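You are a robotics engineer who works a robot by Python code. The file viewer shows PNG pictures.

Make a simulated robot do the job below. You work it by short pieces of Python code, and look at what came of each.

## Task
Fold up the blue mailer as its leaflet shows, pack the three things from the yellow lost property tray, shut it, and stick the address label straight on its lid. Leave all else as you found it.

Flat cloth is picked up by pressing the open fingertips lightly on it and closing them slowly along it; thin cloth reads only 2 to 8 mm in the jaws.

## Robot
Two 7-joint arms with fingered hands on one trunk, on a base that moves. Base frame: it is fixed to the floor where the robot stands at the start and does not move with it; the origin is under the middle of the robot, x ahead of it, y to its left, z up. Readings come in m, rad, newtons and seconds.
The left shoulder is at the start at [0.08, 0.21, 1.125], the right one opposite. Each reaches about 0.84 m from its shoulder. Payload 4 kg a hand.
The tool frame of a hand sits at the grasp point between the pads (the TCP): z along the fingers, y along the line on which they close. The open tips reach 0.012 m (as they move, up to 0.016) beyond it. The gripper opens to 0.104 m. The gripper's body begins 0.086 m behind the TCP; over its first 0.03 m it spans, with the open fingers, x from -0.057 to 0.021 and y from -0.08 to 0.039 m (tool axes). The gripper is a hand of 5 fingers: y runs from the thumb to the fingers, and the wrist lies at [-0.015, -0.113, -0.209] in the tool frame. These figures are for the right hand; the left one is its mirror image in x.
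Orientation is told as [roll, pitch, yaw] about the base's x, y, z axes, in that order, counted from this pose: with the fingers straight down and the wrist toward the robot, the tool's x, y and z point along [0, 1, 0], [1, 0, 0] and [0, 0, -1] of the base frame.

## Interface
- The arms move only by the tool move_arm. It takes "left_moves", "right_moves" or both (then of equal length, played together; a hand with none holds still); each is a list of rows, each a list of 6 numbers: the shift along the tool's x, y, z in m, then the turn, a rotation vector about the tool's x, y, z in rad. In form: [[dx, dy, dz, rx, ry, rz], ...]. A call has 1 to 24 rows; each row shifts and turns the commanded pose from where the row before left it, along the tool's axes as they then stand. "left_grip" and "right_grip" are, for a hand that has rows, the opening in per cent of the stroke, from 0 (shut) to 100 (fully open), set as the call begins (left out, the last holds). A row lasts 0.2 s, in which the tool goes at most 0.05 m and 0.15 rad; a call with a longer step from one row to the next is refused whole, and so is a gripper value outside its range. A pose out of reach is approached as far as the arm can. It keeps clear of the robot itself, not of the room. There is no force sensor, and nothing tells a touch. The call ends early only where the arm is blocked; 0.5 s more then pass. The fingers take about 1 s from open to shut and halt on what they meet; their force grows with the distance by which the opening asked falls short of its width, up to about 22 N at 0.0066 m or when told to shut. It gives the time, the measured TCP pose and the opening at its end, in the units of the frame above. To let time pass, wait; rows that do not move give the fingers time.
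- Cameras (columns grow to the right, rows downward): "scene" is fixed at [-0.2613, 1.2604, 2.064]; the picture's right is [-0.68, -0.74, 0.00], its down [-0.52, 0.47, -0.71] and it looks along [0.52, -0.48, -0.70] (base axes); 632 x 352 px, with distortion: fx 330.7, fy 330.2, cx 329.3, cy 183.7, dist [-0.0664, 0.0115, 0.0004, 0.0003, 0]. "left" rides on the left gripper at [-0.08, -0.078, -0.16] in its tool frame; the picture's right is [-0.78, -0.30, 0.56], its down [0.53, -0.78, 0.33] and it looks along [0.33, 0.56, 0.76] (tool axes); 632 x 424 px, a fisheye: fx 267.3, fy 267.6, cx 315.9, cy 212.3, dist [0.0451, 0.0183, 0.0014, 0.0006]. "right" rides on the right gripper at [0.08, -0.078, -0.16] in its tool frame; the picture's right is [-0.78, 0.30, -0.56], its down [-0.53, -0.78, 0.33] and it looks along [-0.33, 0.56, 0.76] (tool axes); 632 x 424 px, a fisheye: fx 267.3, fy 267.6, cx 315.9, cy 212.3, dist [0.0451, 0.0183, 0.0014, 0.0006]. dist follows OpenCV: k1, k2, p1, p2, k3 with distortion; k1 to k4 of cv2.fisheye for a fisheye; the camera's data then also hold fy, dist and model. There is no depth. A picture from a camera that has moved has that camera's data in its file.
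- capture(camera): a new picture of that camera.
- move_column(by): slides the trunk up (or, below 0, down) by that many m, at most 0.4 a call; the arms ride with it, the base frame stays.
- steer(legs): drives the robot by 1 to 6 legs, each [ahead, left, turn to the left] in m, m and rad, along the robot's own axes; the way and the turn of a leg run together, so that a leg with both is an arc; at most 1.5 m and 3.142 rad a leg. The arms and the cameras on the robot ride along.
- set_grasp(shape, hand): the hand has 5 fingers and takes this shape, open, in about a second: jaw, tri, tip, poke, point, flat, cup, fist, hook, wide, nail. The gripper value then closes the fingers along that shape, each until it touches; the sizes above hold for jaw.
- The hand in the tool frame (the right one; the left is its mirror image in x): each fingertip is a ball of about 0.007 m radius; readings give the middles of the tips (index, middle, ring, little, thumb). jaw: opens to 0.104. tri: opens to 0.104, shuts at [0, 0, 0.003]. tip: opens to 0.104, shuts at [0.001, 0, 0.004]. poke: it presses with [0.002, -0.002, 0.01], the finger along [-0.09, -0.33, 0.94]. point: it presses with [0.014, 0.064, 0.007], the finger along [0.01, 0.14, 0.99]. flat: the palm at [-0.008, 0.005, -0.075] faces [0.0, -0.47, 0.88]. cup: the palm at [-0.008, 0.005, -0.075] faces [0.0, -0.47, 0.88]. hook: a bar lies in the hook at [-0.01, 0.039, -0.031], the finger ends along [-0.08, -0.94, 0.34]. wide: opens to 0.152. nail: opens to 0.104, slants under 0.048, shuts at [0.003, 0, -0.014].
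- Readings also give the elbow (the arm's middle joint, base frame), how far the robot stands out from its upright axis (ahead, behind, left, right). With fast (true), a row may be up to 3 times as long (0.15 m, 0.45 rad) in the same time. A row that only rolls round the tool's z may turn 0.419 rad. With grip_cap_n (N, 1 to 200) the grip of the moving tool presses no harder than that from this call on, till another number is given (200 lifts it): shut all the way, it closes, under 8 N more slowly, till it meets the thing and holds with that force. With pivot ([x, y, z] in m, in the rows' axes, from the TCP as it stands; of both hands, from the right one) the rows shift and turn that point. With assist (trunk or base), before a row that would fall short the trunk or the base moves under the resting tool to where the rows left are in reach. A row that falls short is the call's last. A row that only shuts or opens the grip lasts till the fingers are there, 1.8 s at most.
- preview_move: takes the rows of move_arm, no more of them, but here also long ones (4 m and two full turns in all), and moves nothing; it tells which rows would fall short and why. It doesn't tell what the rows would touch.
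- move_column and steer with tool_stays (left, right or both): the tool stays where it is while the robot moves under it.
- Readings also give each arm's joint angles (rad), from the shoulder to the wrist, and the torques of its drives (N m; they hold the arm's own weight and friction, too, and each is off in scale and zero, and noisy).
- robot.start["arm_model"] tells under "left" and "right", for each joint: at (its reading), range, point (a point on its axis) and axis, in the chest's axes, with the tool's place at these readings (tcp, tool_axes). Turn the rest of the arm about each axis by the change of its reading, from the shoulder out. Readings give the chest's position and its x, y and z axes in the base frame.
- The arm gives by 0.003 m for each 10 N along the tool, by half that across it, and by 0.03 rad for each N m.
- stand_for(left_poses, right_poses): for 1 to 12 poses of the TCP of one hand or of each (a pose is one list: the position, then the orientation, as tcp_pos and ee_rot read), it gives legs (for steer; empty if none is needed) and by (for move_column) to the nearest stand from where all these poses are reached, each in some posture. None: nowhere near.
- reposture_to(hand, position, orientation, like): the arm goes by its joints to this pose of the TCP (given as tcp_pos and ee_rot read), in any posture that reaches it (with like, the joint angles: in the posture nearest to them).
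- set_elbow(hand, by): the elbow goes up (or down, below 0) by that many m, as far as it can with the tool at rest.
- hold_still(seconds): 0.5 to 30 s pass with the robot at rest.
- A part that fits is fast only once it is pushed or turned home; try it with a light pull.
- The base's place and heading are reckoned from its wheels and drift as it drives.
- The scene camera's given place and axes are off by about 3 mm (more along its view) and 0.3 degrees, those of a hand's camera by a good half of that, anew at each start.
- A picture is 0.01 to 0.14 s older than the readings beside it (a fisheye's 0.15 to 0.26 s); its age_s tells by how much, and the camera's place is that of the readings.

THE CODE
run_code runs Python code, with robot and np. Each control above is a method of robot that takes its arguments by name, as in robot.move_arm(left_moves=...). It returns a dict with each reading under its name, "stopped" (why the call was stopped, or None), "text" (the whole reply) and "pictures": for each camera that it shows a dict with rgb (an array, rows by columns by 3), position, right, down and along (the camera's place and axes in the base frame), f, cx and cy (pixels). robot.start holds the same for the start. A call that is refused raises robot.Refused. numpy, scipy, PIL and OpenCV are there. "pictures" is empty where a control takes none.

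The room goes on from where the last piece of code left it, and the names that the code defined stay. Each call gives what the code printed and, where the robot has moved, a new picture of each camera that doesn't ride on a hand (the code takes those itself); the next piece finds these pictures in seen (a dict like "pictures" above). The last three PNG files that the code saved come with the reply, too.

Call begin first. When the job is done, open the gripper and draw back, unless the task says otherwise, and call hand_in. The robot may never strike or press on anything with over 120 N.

Request:
begin()

```text
The code runs in /workdir/runs/start0.
t: 0.0
left_tcp_pos: [0.3577, 0.4428, 1.0697]
left_ee_rot: [0.0, 0.002, 0.001]
left_finger_gap: 0.1035
left_shape: jaw
left_fingertips: [[-0.0062, 0.0583, 0.0024], [0.0105, 0.0592, 0.0043], [0.0278, 0.0602, -0.0002], [0.0425, 0.0572, -0.0198], [0.0002, -0.0587, 0.0019]]
left_joint angles: [1.438, 1.244, -0.501, 1.831, 1.316, -2.012, 0.038]
left_joint torques: [0.28, 9.03, 1.71, -0.31, -0.01, 0.99, 0.2]
left_elbow: [0.1083, 0.486, 1.0101]
right_tcp_pos: [0.5433, -0.3282, 1.055]
right_ee_rot: [-0.002, 0.0, 0.001]
right_finger_gap: 0.1036
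right_shape: jaw
right_fingertips: [[0.0064, 0.0576, 0.0029], [-0.0107, 0.0587, 0.0042], [-0.0273, 0.0581, 0.001], [-0.0434, 0.0569, -0.0196], [0.0006, -0.059, 0.0026]]
right_joint angles: [0.908, 1.358, -0.752, 1.567, 1.0, -1.758, 0.307]
right_joint torques: [0.56, 13.82, 2.88, 0.21, -0.34, 0.79, 0.14]
right_elbow: [0.248, -0.4459, 1.0469]
trunk travel left (down, up): [-0.5, 0.34]
robot x, y, heading: [0.0009, 0.0008, 0.002]
stands out: [0.619, 0.27, 0.551, 0.52]
chest position: [0.0027, 0.001, 1.125]
chest axes: [[1.0, 0.0, -0.0021], [0.0, 1.0, -0.0003], [0.0021, 0.0003, 1.0]]
at 0 s; pictures: scene
```

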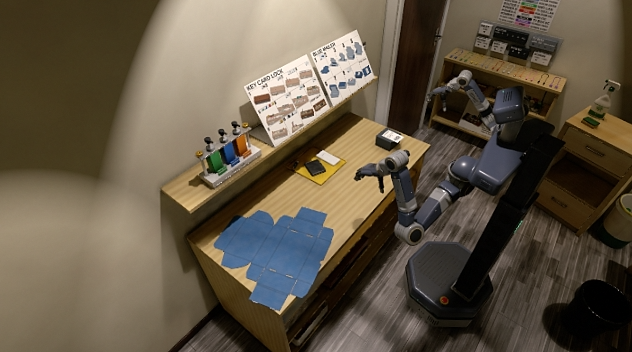

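```python
from PIL import Image
import cv2, json
print(robot.start.keys())
for k,v in robot.start.items():
    if k not in('pictures','text'): print(k,v)
def cap(c,name=None,scale=2):
    r=robot.capture(camera=c)
    p=r['pictures'][c]
    im=Image.fromarray(p['rgb'])
    im.resize((im.width*scale,im.height*scale),Image.LANCZOS).save((name or c)+'.png')
    return p
ps=cap('scene',scale=3);pl=cap('left');pr=cap('right')
print({k:v for k,v in pl.items() if k!='rgb'})
print({k:v for k,v in ps.items() if k!='rgb'})
```

```text
dict_keys(['stopped', 'text', 't', 'left_tcp_pos', 'left_ee_rot', 'left_finger_gap', 'left_shape', 'left_fingertips', 'left_joint angles', 'left_joint torques', 'left_elbow', 'right_tcp_pos', 'right_ee_rot', 'right_finger_gap', 'right_shape', 'right_fingertips', 'right_joint angles', 'right_joint torques', 'right_elbow', 'trunk travel left (down, up)', 'robot x, y, heading', 'stands out', 'chest position', 'chest axes', 'pictures', 'arm_model'])
stopped None
t 0.0
left_tcp_pos [0.3577, 0.4428, 1.0697]
left_ee_rot [0.0, 0.002, 0.001]
left_finger_gap 0.1035
left_shape jaw
left_fingertips [[-0.0062, 0.0583, 0.0024], [0.0105, 0.0592, 0.0043], [0.0278, 0.0602, -0.0002], [0.0425, 0.0572, -0.0198], [0.0002, -0.0587, 0.0019]]
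left_joint angles [1.438, 1.244, -0.501, 1.831, 1.316, -2.012, 0.038]
left_joint torques [0.28, 9.03, 1.71, -0.31, -0.01, 0.99, 0.2]
left_elbow [0.1083, 0.486, 1.0101]
right_tcp_pos [0.5433, -0.3282, 1.055]
right_ee_rot [-0.002, 0.0, 0.001]
right_finger_gap 0.1036
right_shape jaw
right_fingertips [[0.0064, 0.0576, 0.0029], [-0.0107, 0.0587, 0.0042], [-0.0273, 0.0581, 0.001], [-0.0434, 0.0569, -0.0196], [0.0006, -0.059, 0.0026]]
right_joint angles [0.908, 1.358, -0.752, 1.567, 1.0, -1.758, 0.307]
right_joint torques [0.56, 13.82, 2.88, 0.21, -0.34, 0.79, 0.14]
right_elbow [0.248, -0.4459, 1.0469]
trunk travel left (down, up) [-0.5, 0.34]
robot x, y, heading [0.0009, 0.0008, 0.002]
stands out [0.619, 0.27, 0.551, 0.52]
chest position [0.0027, 0.001, 1.125]
chest axes [[1.0, 0.0, -0.0021], [0.0, 1.0, -0.0003], [0.0021, 0.0003, 1.0]]
arm_model {'left': {'at': [1.43815, 1.24512, -0.50178, 1.83068, 1.31545, -2.01184, 0.03857], 'range': [[-1.8675, 1.8675], [-1.15192, 2.16421], [-2.56563, 2.56563], [0.03491, 2.56563], [-2.86234, 2.86234], [-2.00713, 2.00713], [-3.00197, 3.00197]], 'point': [[0.0775, 0.2096, 0.0703], [0.0776, 0.2096, 0.0003], [0.0889, 0.2942, -0.0284], [0.1052, 0.4871, -0.1121], [0.1445, 0.4646, -0.0252], [0.2388, 0.4575, 0.1556], [0.2811, 0.4575, 0.0998]], 'axis': [[-0.0021, -0.0003, 1.0], [0.9912, -0.1323, 0.0021], [-0.126, -0.9392, 0.3193], [0.8497, -0.2683, -0.4539], [-0.4625, 0.0345, -0.886], [-0.0306, -0.9993, -0.0229], [-0.6039, 0.0002, 0.7971]], 'slides': [False, False, False, False, False, False, False], 'tcp': [0.3529, 0.4425, -0.0533], 'tool_axes': [[-0.0001, 1.0, -0.0003], [1.0, 0.0001, 0.0026], [0.0026, -0.0003, -1.0]]}, 'right': {'at': [0.90827, 1.35822, -0.75294, 1.56696, 0.99938, -1.7572, 0.30648], 'range': [[-1.8675, 1.8675], [-1.15192, 2.16421],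 [-2.56563, 2.56563], [0.03491, 2.56563], [-2.86234, 2.86234], [-2.00713, 2.00713], [-3.00197, 3.00197]], 'point': [[0.0775, -0.2104, 0.0702], [0.0776, -0.2104, 0.0002], [0.1318, -0.2797, -0.0187], [0.2455, -0.4475, -0.0771], [0.2944, -0.4037, -0.0043], [0.4239, -0.3433, 0.1413], [0.4662, -0.3433, 0.0856]], 'axis': [[0.0021, 0.0003, -1.0], [-0.7884, -0.6152, -0.0019], [0.6018, -0.7706, -0.21], [-0.488, -0.5629, 0.6671], [0.6346, 0.296, 0.7139], [0.2402, -0.9535, 0.1819], [0.6042, 0.0003, -0.7968]], 'slides': [False, False, False, False, False, False, False], 'tcp': [0.538, -0.3282, -0.0675], 'tool_axes': [[0.0001, 1.0, 0.0004], [1.0, -0.0001, 0.003], [0.003, 0.0004, -1.0]]}}
{'position': array([0.2796, 0.3639, 1.2289]), 'right': array([-0.2953, -0.7764, -0.5567]), 'down': array([-0.7783,  0.5335, -0.3311]), 'along': array([ 0.5541,  0.3355, -0.7619]), 'f': 267.3, 'cx': 315.9, 'cy': 212.3, 'fy': 267.6, 'dist': array([0.0451, 0.0183, 0.0014, 0.0006]), 'model': 'fisheye', 'age_s': 0.171}
{'position': array([-0.2613,  1.2604,  2.064 ]), 'right': array([-0.6778, -0.7353,  0.    ]), 'down': array([-0.5151,  0.4748, -0.7136]), 'along': array([ 0.5247, -0.4836, -0.7006]), 'f': 330.7, 'cx': 329.3, 'cy': 183.7, 'fy': 330.2, 'dist': array([-0.0664,  0.0115,  0.0004,  0.0003,  0.    ]), 'model': 'radial', 'age_s': 0.093}
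at 0 s; pictures: scene.png, left.png, right.png
```

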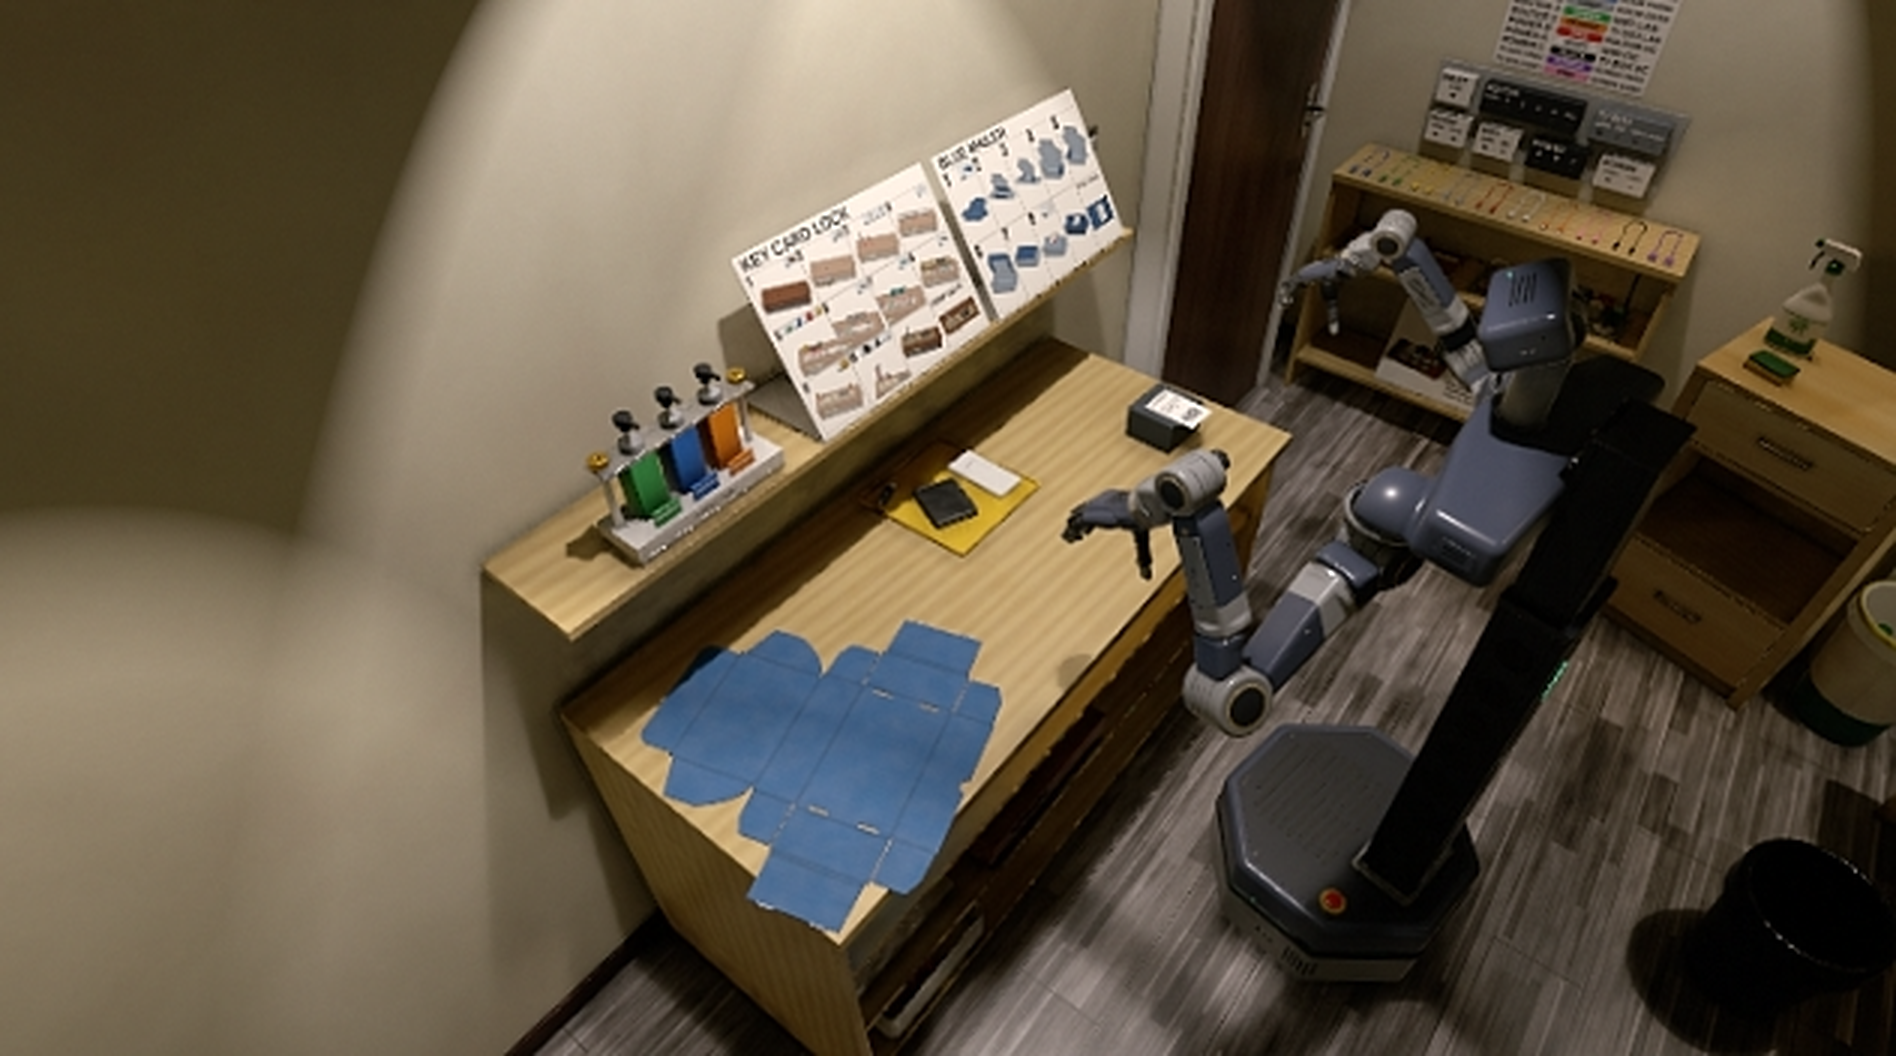

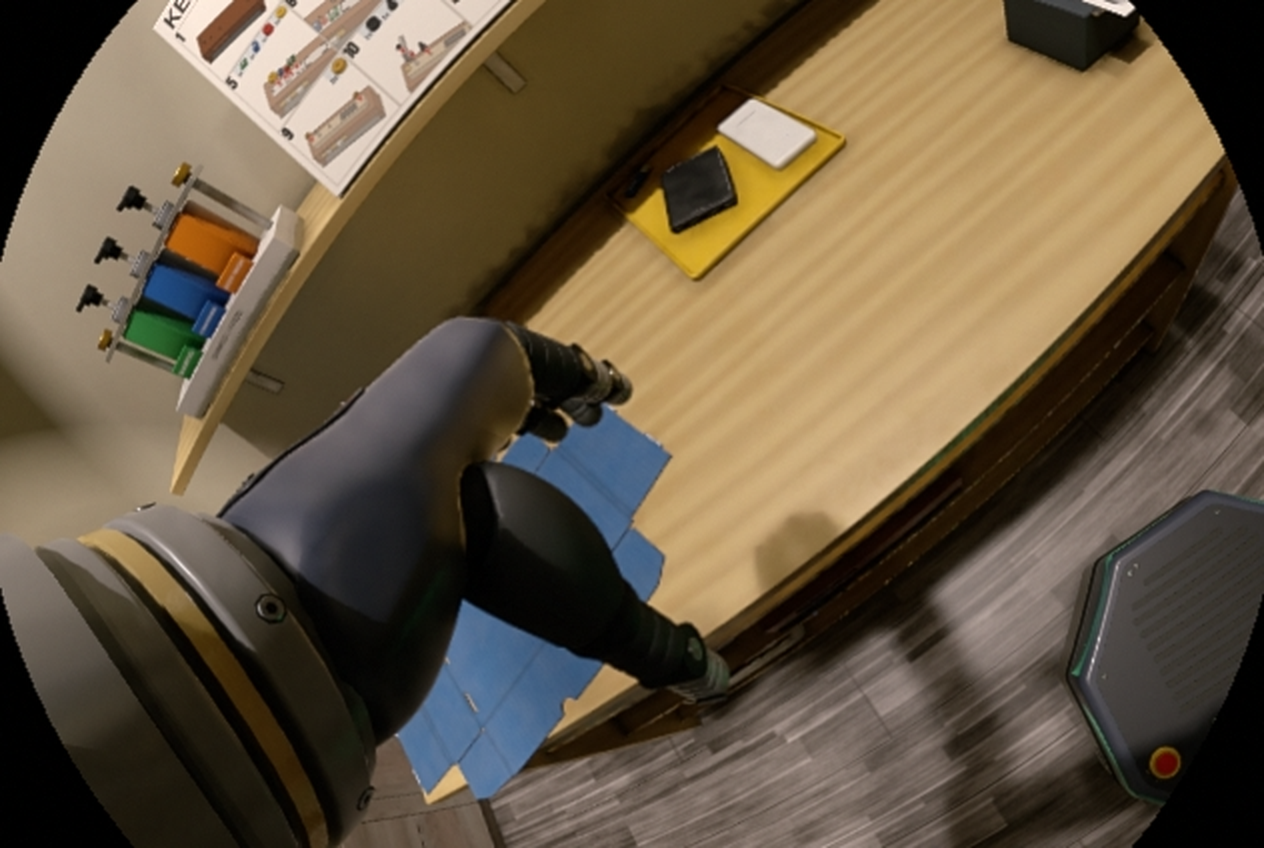

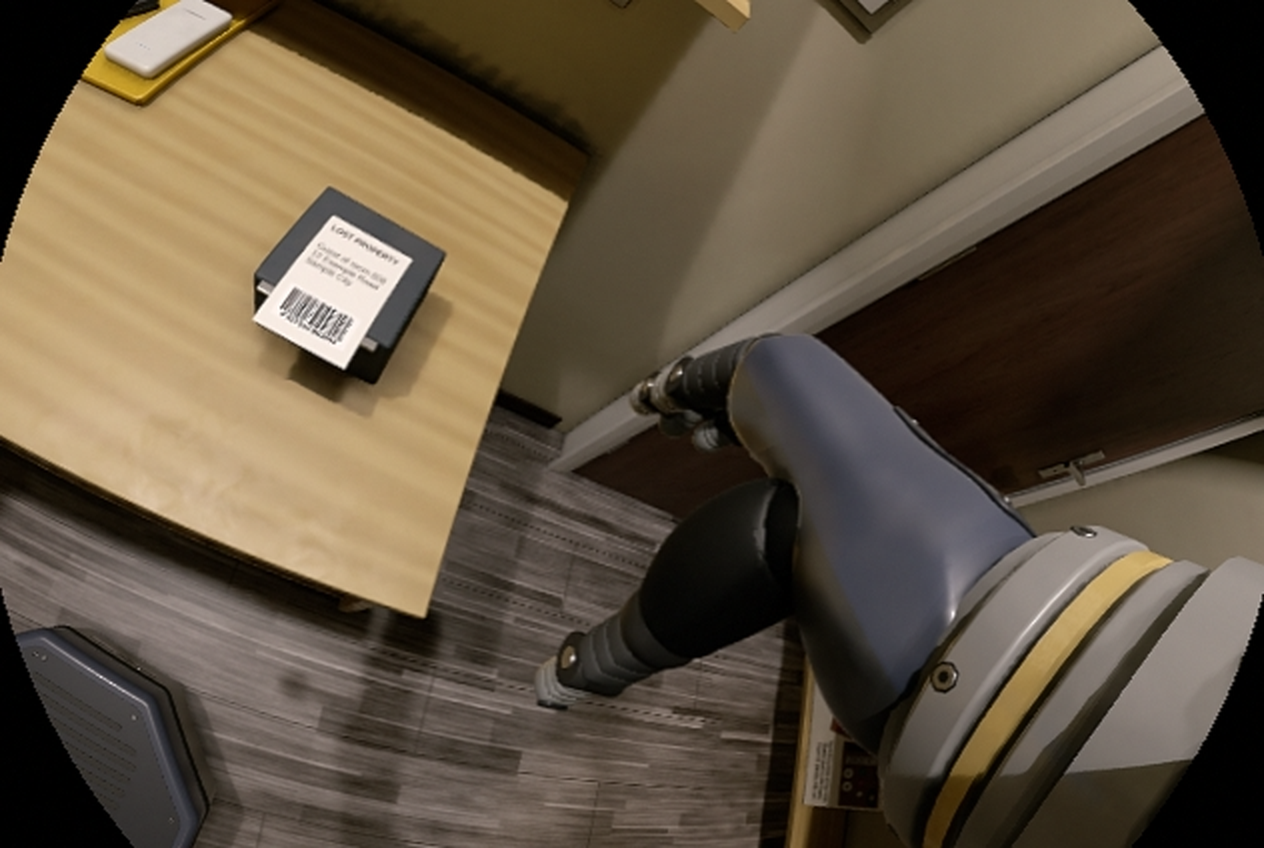

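```python
from scipy.spatial.transform import Rotation as Rot, Slerp
np.set_printoptions(precision=4,suppress=True,linewidth=160)
R0=np.array([[0,1,0],[1,0,0],[0,0,-1.]]).T
def rpy2R(r): return Rot.from_euler('xyz',r).as_matrix()@R0
def R2rpy(R): return Rot.from_matrix(R@R0.T).as_euler('xyz')
def Kmat(p): return np.array([[p['f'],0,p['cx']],[0,p.get('fy',p['f']),p['cy']],[0,0,1.]])
def camR(p): return np.array([p['right'],p['down'],p['along']]).T
def rays(p,uv):
    uv=np.array(uv,float).reshape(-1,1,2)
    if p.get('model')=='fisheye':
        d=np.array(p['dist'],float)
        x=(uv[:,0,0]-p['cx'])/p['f'];y=(uv[:,0,1]-p['cy'])/p['fy']
        td=np.hypot(x,y);t=td.copy()
        for i in range(20):
            f=t*(1+d[0]*t**2+d[1]*t**4+d[2]*t**6+d[3]*t**8)-td
            fp=1+3*d[0]*t**2+5*d[1]*t**4+7*d[2]*t**6+9*d[3]*t**8
            t-=f/fp
        s=np.sin(t)/np.maximum(td,1e-9)
        v=np.stack([x*s,y*s,np.cos(t)],1)
    else:
        n=cv2.undistortPoints(uv,Kmat(p),np.array(p['dist'],float))[:,0]
        v=np.c_[n,np.ones(len(n))]
    v=v@camR(p).T
    return v/np.linalg.norm(v,axis=1)[:,None]
def proj(p,P):
    P=np.array(P,float).reshape(-1,3)
    c=(P-p['position'])@camR(p)
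    d=np.array(p['dist'],float)
    if p.get('model')=='fisheye':
        r=np.hypot(c[:,0],c[:,1]);t=np.arctan2(r,c[:,2])
        td=t*(1+d[0]*t**2+d[1]*t**4+d[2]*t**6+d[3]*t**8)
        s=td/np.maximum(r,1e-9)
        return np.stack([p['cx']+p['f']*c[:,0]*s,p['cy']+p['fy']*c[:,1]*s],1)
    x=c[:,0]/c[:,2];y=c[:,1]/c[:,2];r2=x*x+y*y
    k=1+d[0]*r2+d[1]*r2**2+d[4]*r2**3
    xd=x*k+2*d[2]*x*y+d[3]*(r2+2*x*x);yd=y*k+d[2]*(r2+2*y*y)+2*d[3]*x*y
    return np.stack([p['cx']+p['f']*xd,p['cy']+p['fy']*yd],1)
def onz(p,uv,z):
    v=rays(p,uv);o=np.array(p['position'])
    return o+v*((z-o[2])/v[:,2])[:,None]
def tri(obs):
    A=np.zeros((3,3));b=np.zeros(3);L=[]
    for p,uv in obs:
        v=rays(p,[uv])[0];M=np.eye(3)-np.outer(v,v);A+=M;b+=M@p['position'];L.append((M,p['position']))
    X=np.linalg.solve(A,b)
    return X,[round(float(np.linalg.norm(M@(X-o))),4) for M,o in L]
def px(uv,s): return (np.array(uv,float)+0.5)/s-0.5
print('tray corner',tri([(ps,px((965,556),3)),(pl,px((697,279),2))]))
print('tray corner',tri([(ps,px((1038,485),3)),(pl,px((845,142),2)),(pr,px((140,104),2))]))
print('desk corner',tri([(ps,px((1292,436),3)),(pr,px((427,615),2))]))
print('desk corner',tri([(ps,px((840,942),3)),(pl,px((428,802),2))]))
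print('mailer corner',tri([(ps,px((981,641),3)),(pl,px((671,456),2))]))
print('mailer corner',tri([(ps,px((906,620),3)),(pl,px((606,405),2))]))
print('leaflet corner',tri([(ps,px((826,441),3)),(pl,px((338,197),2))]))
print('leaflet corner',tri([(ps,px((732,262),3)),(pl,px((155,30),2))]))
print('shelf corner',tri([(ps,px((570,637),3)),(pl,px((177,494),2))]))
print('shelf corner',tri([(ps,px((1133,235),3)),(pr,px((740,28),2))]))
print('desk back corner',tri([(ps,px((1050,337),3)),(pr,px((588,153),2))]))
```

```text
tray corner (array([0.7181, 0.4176, 0.7874]), [0.001, 0.001])
tray corner (array([0.7638, 0.1796, 0.7856]), [0.0047, 0.0006, 0.0046])
desk corner (array([ 0.5178, -0.3302,  0.785 ]), [0.0035, 0.0035])
desk corner (array([0.291 , 1.0222, 0.7806]), [0.0014, 0.0014])
mailer corner (array([0.5463, 0.5324, 0.7837]), [0.0021, 0.0021])
mailer corner (array([0.6713, 0.5909, 0.7693]), [0.0086, 0.0086])
leaflet corner (array([0.7987, 0.6253, 1.117 ]), [0.0001, 0.0001])
leaflet corner (array([0.9443, 0.6506, 1.3747]), [0.0013, 0.0013])
shelf corner (array([0.713 , 1.0981, 1.1016]), [0.0018, 0.0018])
shelf corner (array([ 0.9527, -0.2667,  1.0953]), [0.0037, 0.0037])
desk back corner (array([ 1.1381, -0.2289,  0.7759]), [0.0047, 0.0047])
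at 0 s; pictures: none, as the robot has not moved
```

```python
TH=np.arctan2(0.227,1.352)
def ortho(p,z,xr,yr,res=0.001,name=None,th=0,org=(0,0),grid=0.05):
    # image: up = +x', left = +y'
    xs=np.arange(xr[1],xr[0],-res);ys=np.arange(yr[1],yr[0],-res)
    X,Y=np.meshgrid(xs,ys,indexing='ij')
    c,s=np.cos(th),np.sin(th)
    P=np.stack([org[0]+c*X-s*Y,org[1]+s*X+c*Y,np.full_like(X,z)],-1).reshape(-1,3)
    uv=proj(p,P).astype(np.float32).reshape(len(xs),len(ys),2)
    im=cv2.remap(p['rgb'],uv[...,0],uv[...,1],cv2.INTER_CUBIC)
    im=np.ascontiguousarray(im)
    if grid:
        for gx in np.arange(np.ceil(xr[0]/grid)*grid,xr[1],grid):
            r=int(round((xr[1]-gx)/res));cv2.line(im,(0,r),(8,r),(255,0,0),1);cv2.putText(im,'%.2f'%gx,(10,r+4),0,0.4,(255,255,0),1)
            for gy in np.arange(np.ceil(yr[0]/grid)*grid,yr[1],grid):
                cc=int(round((yr[1]-gy)/res));cv2.circle(im,(cc,r),1,(255,0,0),-1)
        for gy in np.arange(np.ceil(yr[0]/grid)*grid,yr[1],grid):
            cc=int(round((yr[1]-gy)/res));cv2.line(im,(cc,0),(cc,8),(255,0,0),1);cv2.putText(im,'%.2f'%gy,(cc-14,20),0,0.4,(255,255,0),1)
    if name: Image.fromarray(im).save(name+'.png')
    return im
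ortho(ps,0.782,(0.3,1.15),(-0.3,1.2),0.001,'o',th=TH,grid=0.1);
# leaflet plane
n=np.array([np.cos(TH),np.sin(TH),0]);t_=np.array([-np.sin(TH),np.cos(TH),0])
A=np.array([0.7987,0.6253,1.117]);B=np.array([0.9443,0.6506,1.3747]);up=(B-A)/np.linalg.norm(B-A);nn=np.cross(t_,up)
print(up,nn)
for uv in [(932,158),(1070,88),(1128,232),(1000,318)]:
    v=rays(ps,[px(uv,3)])[0];o=ps['position'];print(o+v*((A-o)@nn)/(v@nn))
```

```text
[0.4901 0.0852 0.8675] [ 0.8555  0.1436 -0.4975]
[1.0196 0.2109 1.3773]
[ 1.0901 -0.1988  1.3802]
[ 0.9446 -0.2396  1.1182]
[0.8743 0.1867 1.1203]
at 0 s; pictures: o.png
```

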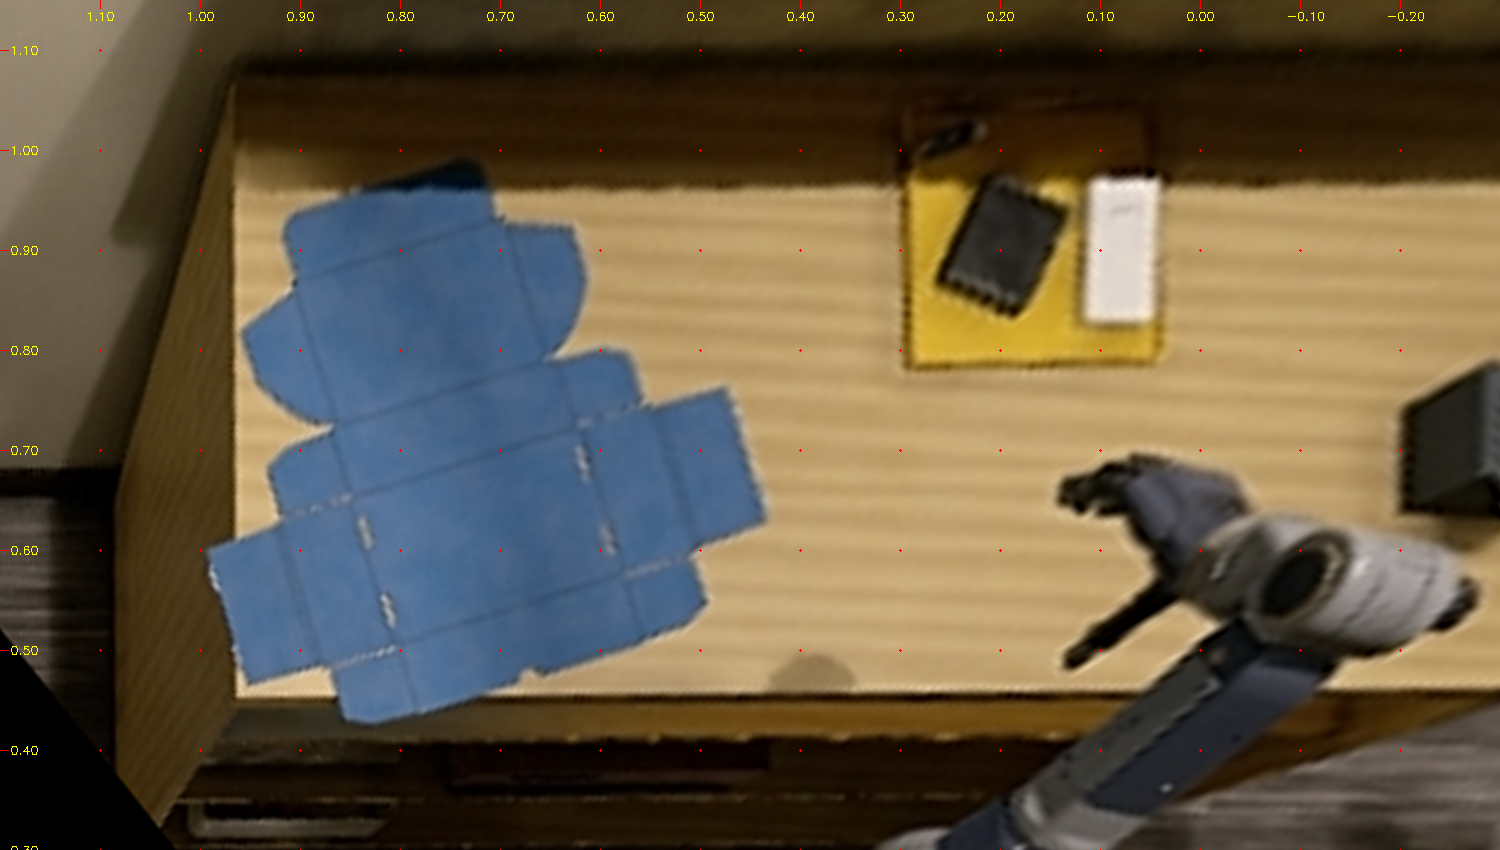

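```python
S={'last':robot.start}
CMD={}
def upd(r):
    S['last']=r
    return r
def meas(h):
    r=S['last'];return np.array(r[h+'_tcp_pos'],float),rpy2R(r[h+'_ee_rot'])
def sync(h=None):
    for k in ([h] if h else ['left','right']): CMD[k]=meas(k)
sync()
def seg(p0,Ra,p1,Rb,n):
    sl=Slerp([0,1],Rot.from_matrix([Ra,Rb]))
    return [(p0+(p1-p0)*k/n,sl(k/n).as_matrix()) for k in range(1,n+1)]
def nsteps(p0,Ra,p1,Rb,v,w):
    return max(1,int(np.ceil(max(np.linalg.norm(p1-p0)/v,Rot.from_matrix(Ra.T@Rb).magnitude()/w)-1e-9)))
def torows(p,R,poses):
    rows=[]
    for q,Q in poses:
        rows.append([float(x) for x in list(R.T@(q-p))+list(Rot.from_matrix(R.T@Q).as_rotvec())]);p,R=q,Q
    return rows
def status(r=None):
    r=r or S['last']
    for h in('left','right'):
        p,R=meas(h);c,C=CMD[h]
        print(' ',h,'p',p,'rpy',np.round(np.degrees(r[h+'_ee_rot']),1),'err mm',np.round((p-c)*1000,1),'ang',round(np.degrees(Rot.from_matrix(C.T@R).magnitude()),1),'gap',r[h+'_finger_gap'],'q',np.round(r[h+'_joint angles'],2))
    print('  t',r['t'],'stopped',r['stopped'])
def play(L=None,Rr=None,lg=None,rg=None,**kw):
    n=max(len(L or []),len(Rr or []))
    if L: L=L+[L[-1]]*(n-len(L))
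    if Rr: Rr=Rr+[Rr[-1]]*(n-len(Rr))
    for i in range(0,n,24):
        a=dict(kw)
        if L:
            a['left_moves']=torows(*CMD['left'],L[i:i+24])
            if lg is not None: a['left_grip']=lg
        if Rr:
            a['right_moves']=torows(*CMD['right'],Rr[i:i+24])
            if rg is not None: a['right_grip']=rg
        r=upd(robot.move_arm(**a))
        if r['stopped']:
            print('STOPPED',r['stopped']);print(r['text'][:600])
            if L: sync('left')
            if Rr: sync('right')
            return False
        if L: CMD['left']=L[i:i+24][-1]
        if Rr: CMD['right']=Rr[i:i+24][-1]
    return True
def path(h,wps,v=0.04,w=0.13,start=None):
    p,R=start or CMD[h];out=[]
    for q,Q in wps:
        q=p if q is None else np.array(q,float);Q=R if Q is None else Q
        out+=seg(p,R,q,Q,nsteps(p,R,q,Q,v,w));p,R=q,Q
    return out
def go(h,p=None,R=None,g=None,v=0.04,w=0.13,**kw):
    return gow(h,[(p,R)],g,v,w,**kw)
def gow(h,wps,g=None,v=0.04,w=0.13,**kw):
    P=path(h,wps,v,w)
    return play(L=P,lg=g,**kw) if h=='left' else play(Rr=P,rg=g,**kw)
def prev(h,wps):
    p,R=CMD[h];P=[]
    for q,Q in wps:
        q=p if q is None else np.array(q,float);Q=R if Q is None else Q
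        P.append((q,Q));p,R=q,Q
    r=robot.preview_move(**{h+'_moves':torows(*CMD[h],P)})
    print(r['text'][:900]);return r
def nrm(v): v=np.array(v,float);return v/np.linalg.norm(v)
CAMP={'right':np.array([0.08,-0.078,-0.16]),'left':np.array([-0.08,-0.078,-0.16])}
CAMR={}
for h,p in(('left',pl),('right',pr)):
    CAMR[h]=meas(h)[1].T@camR(p);print(CAMR[h],meas(h)[1].T@(p['position']-meas(h)[0]))
def tool_for_cam(h,cpos,along,down):
    a=nrm(along);d=nrm(np.array(down)-a*(a@np.array(down)));r=np.cross(d,a)
    C=np.array([r,d,a]).T;R=C@CAMR[h].T
    U,_,V=np.linalg.svd(R);R=U@V
    return np.array(cpos)-R@CAMP[h],R
LC=np.array([0.982,-0.01,1.249])
R=rpy2R([0,-0.6,-0.45])
cp=LC-nn*0.33
p=cp-R@CAMP['right'];print(p,R@CAMR['right'])
prev('right',[(p,R)])
```

```text
[[-0.7761  0.5343  0.3349]
 [-0.295  -0.7771  0.556 ]
 [ 0.5573  0.3327  0.7608]] [-0.0788 -0.0785 -0.159 ]
[[-0.7772 -0.5333 -0.3341]
 [ 0.2964 -0.7786  0.5531]
 [-0.555   0.3308  0.7633]] [ 0.0799 -0.0784 -0.1606]
[ 0.8042 -0.1967  1.3252] [[-0.4    -0.6424  0.6538]
 [-0.6699 -0.2819 -0.6869]
 [ 0.6255 -0.7126 -0.3177]]
right hand would fall short: row 1 (row 1: the arm would meet the robot's body; short by 0.045 m and 0.087 rad; the last pose is in reach with the trunk moved by 0.15 m; with assist the robot looks for a place from which the rows are in reach)
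right fingertips at the last pose, as now bent (base frame): [[0.85, -0.213, 1.356], [0.843, -0.229, 1.356], [0.834, -0.244, 1.359], [0.816, -0.252, 1.374], [0.76, -0.176, 1.291]]
at 0 s; pictures: scene
```

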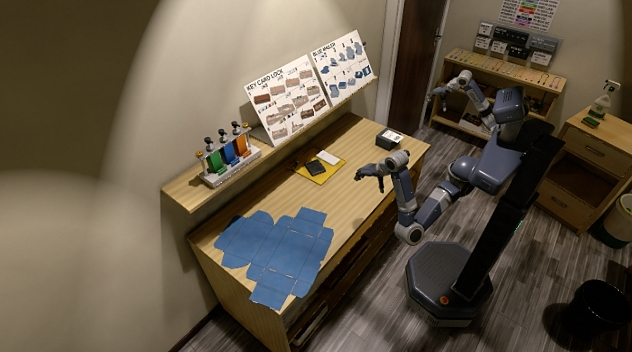

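```python
upd(robot.move_column(by=0.2));sync();status()
R=rpy2R([0,-0.4,0.0])
cp=LC-nn*0.33
p=cp-R@CAMP['right'];print(p,R@CAMR['right'])
prev('right',[(p,R)])
```

```text
left p [0.3572 0.4432 1.2696] rpy [0.  0.2 0.1] err mm [0. 0. 0.] ang 0.0 gap 0.1035 q [ 1.44  1.25 -0.5   1.83  1.32 -2.02  0.04]
  right p [ 0.5429 -0.3268  1.2543] rpy [-0.1  0.   0.1] err mm [0. 0. 0.] ang 0.0 gap 0.1036 q [ 0.91  1.37 -0.75  1.56  1.   -1.76  0.31]
  t 3.0 stopped None
[ 0.8338 -0.1374  1.2962] [[ 0.0569 -0.5884  0.8066]
 [-0.7772 -0.5333 -0.3341]
 [ 0.6267 -0.6079 -0.4876]]
every row is in reach
right fingertips at the last pose, as now bent (base frame): [[0.887, -0.133, 1.318], [0.888, -0.15, 1.317], [0.887, -0.167, 1.321], [0.878, -0.182, 1.337], [0.779, -0.139, 1.273]]
at 3 s; pictures: scene
```

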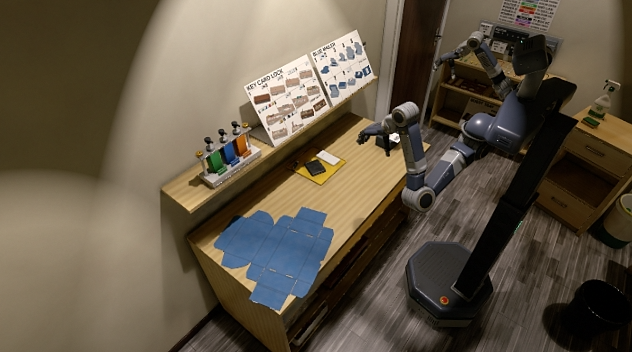

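```python
go('right',p,R);status()
def planeview(p,O,ex,ey,W,H,res,name):
    xs=np.arange(-W/2,W/2,res);ys=np.arange(-H/2,H/2,res)
    X,Y=np.meshgrid(xs,ys)
    P=O+X[...,None]*ex+Y[...,None]*ey
    uv=proj(p,P.reshape(-1,3)).astype(np.float32).reshape(len(ys),len(xs),2)
    im=cv2.remap(p['rgb'],uv[...,0],uv[...,1],cv2.INTER_LANCZOS4)
    if name: Image.fromarray(im).save(name+'.png')
    return im
robot.hold_still(seconds=0.5)
pr=cap('right')
planeview(pr,LC,-t_,-up,0.48,0.34,0.0003,'leaf');
```

```text
left p [0.3564 0.4438 1.2689] rpy [0.  0.2 0.1] err mm [-0.8  0.6 -0.7] ang 0.0 gap 0.1035 q [ 1.44  1.24 -0.5   1.84  1.31 -2.01  0.04]
  right p [ 0.8336 -0.1388  1.2993] rpy [ -0.2 -22.7   0.1] err mm [-0.2 -1.4  3.1] ang 0.3 gap 0.1038 q [ 0.05  1.66 -0.85  0.39  0.64 -0.9   0.31]
  t 6.1 stopped None
at 7 s; pictures: scene, right.png, leaf.png
```

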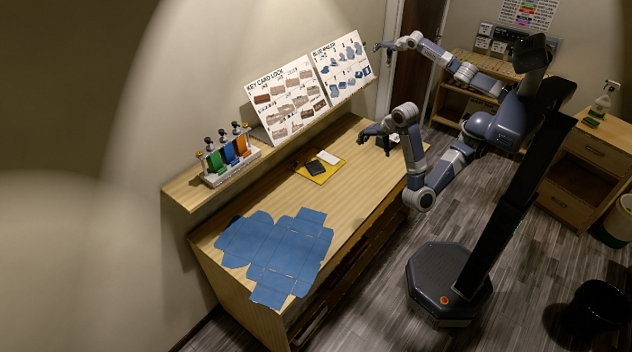

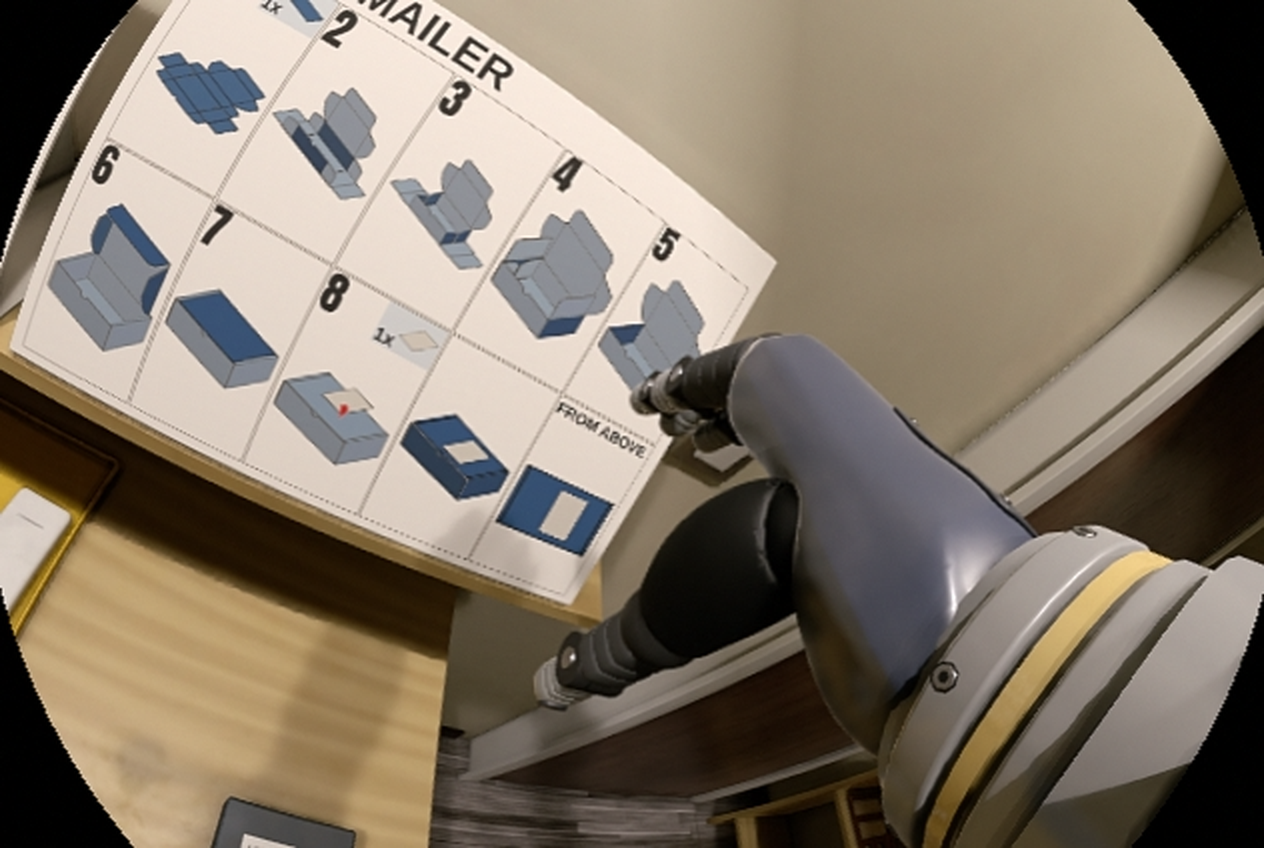

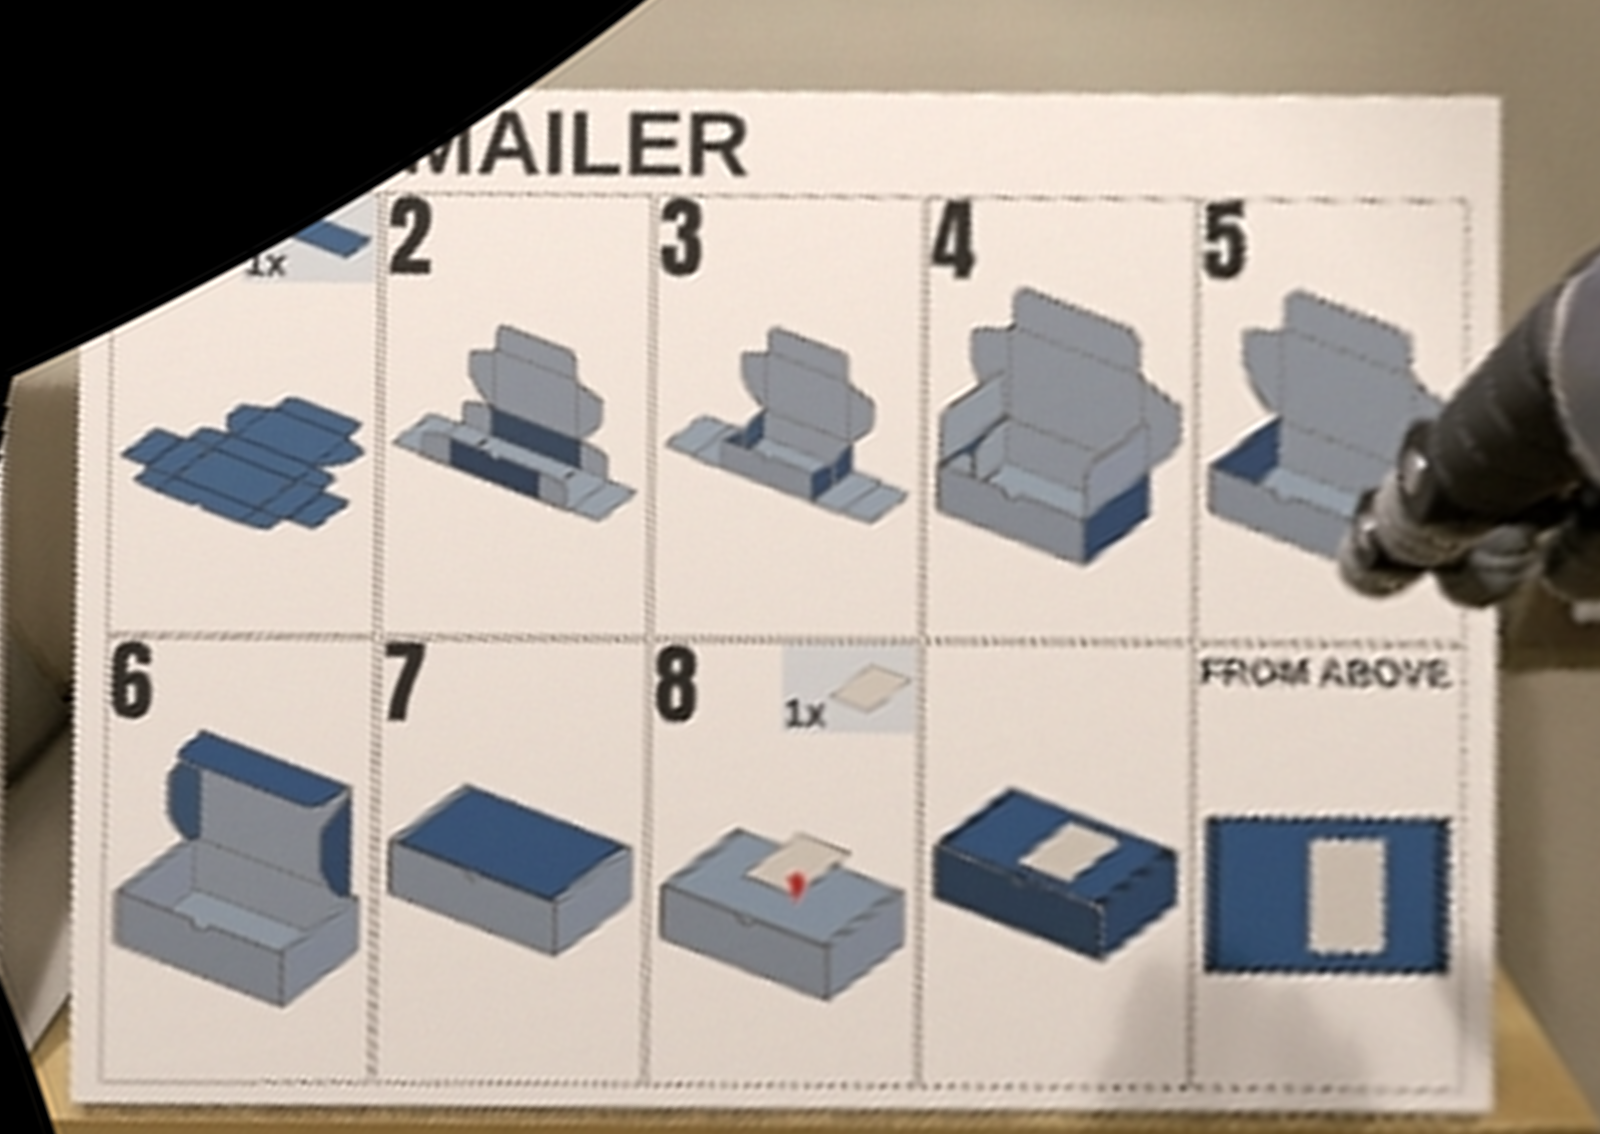

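```python
leaf1=pr
go('right',CMD['right'][0]+[0.0,-0.10,-0.01],rpy2R([0,-0.42,0.0]));status()
robot.hold_still(seconds=0.5)
pr=cap('right');leaf2=pr
planeview(pr,LC-t_*0.09-up*0.01,-t_,-up,0.28,0.28,0.0002,'leaf');
planeview(leaf1,LC+t_*0.12-up*0.01,-t_,-up,0.22,0.28,0.0002,'leaf0');
```

```text
left p [0.358  0.4428 1.2684] rpy [0.  0.2 0.2] err mm [ 0.8 -0.4 -1.2] ang 0.1 gap 0.1035 q [ 1.44  1.24 -0.5   1.83  1.32 -2.02  0.04]
  right p [ 0.8333 -0.2406  1.2888] rpy [  0.1 -24.1  -0.2] err mm [-0.5 -3.2  2.6] ang 0.2 gap 0.1038 q [ 0.26  1.6  -0.82  0.48  0.76 -0.86  0.14]
  t 7.6 stopped None
at 8 s; pictures: scene, right.png, leaf.png, leaf0.png
```

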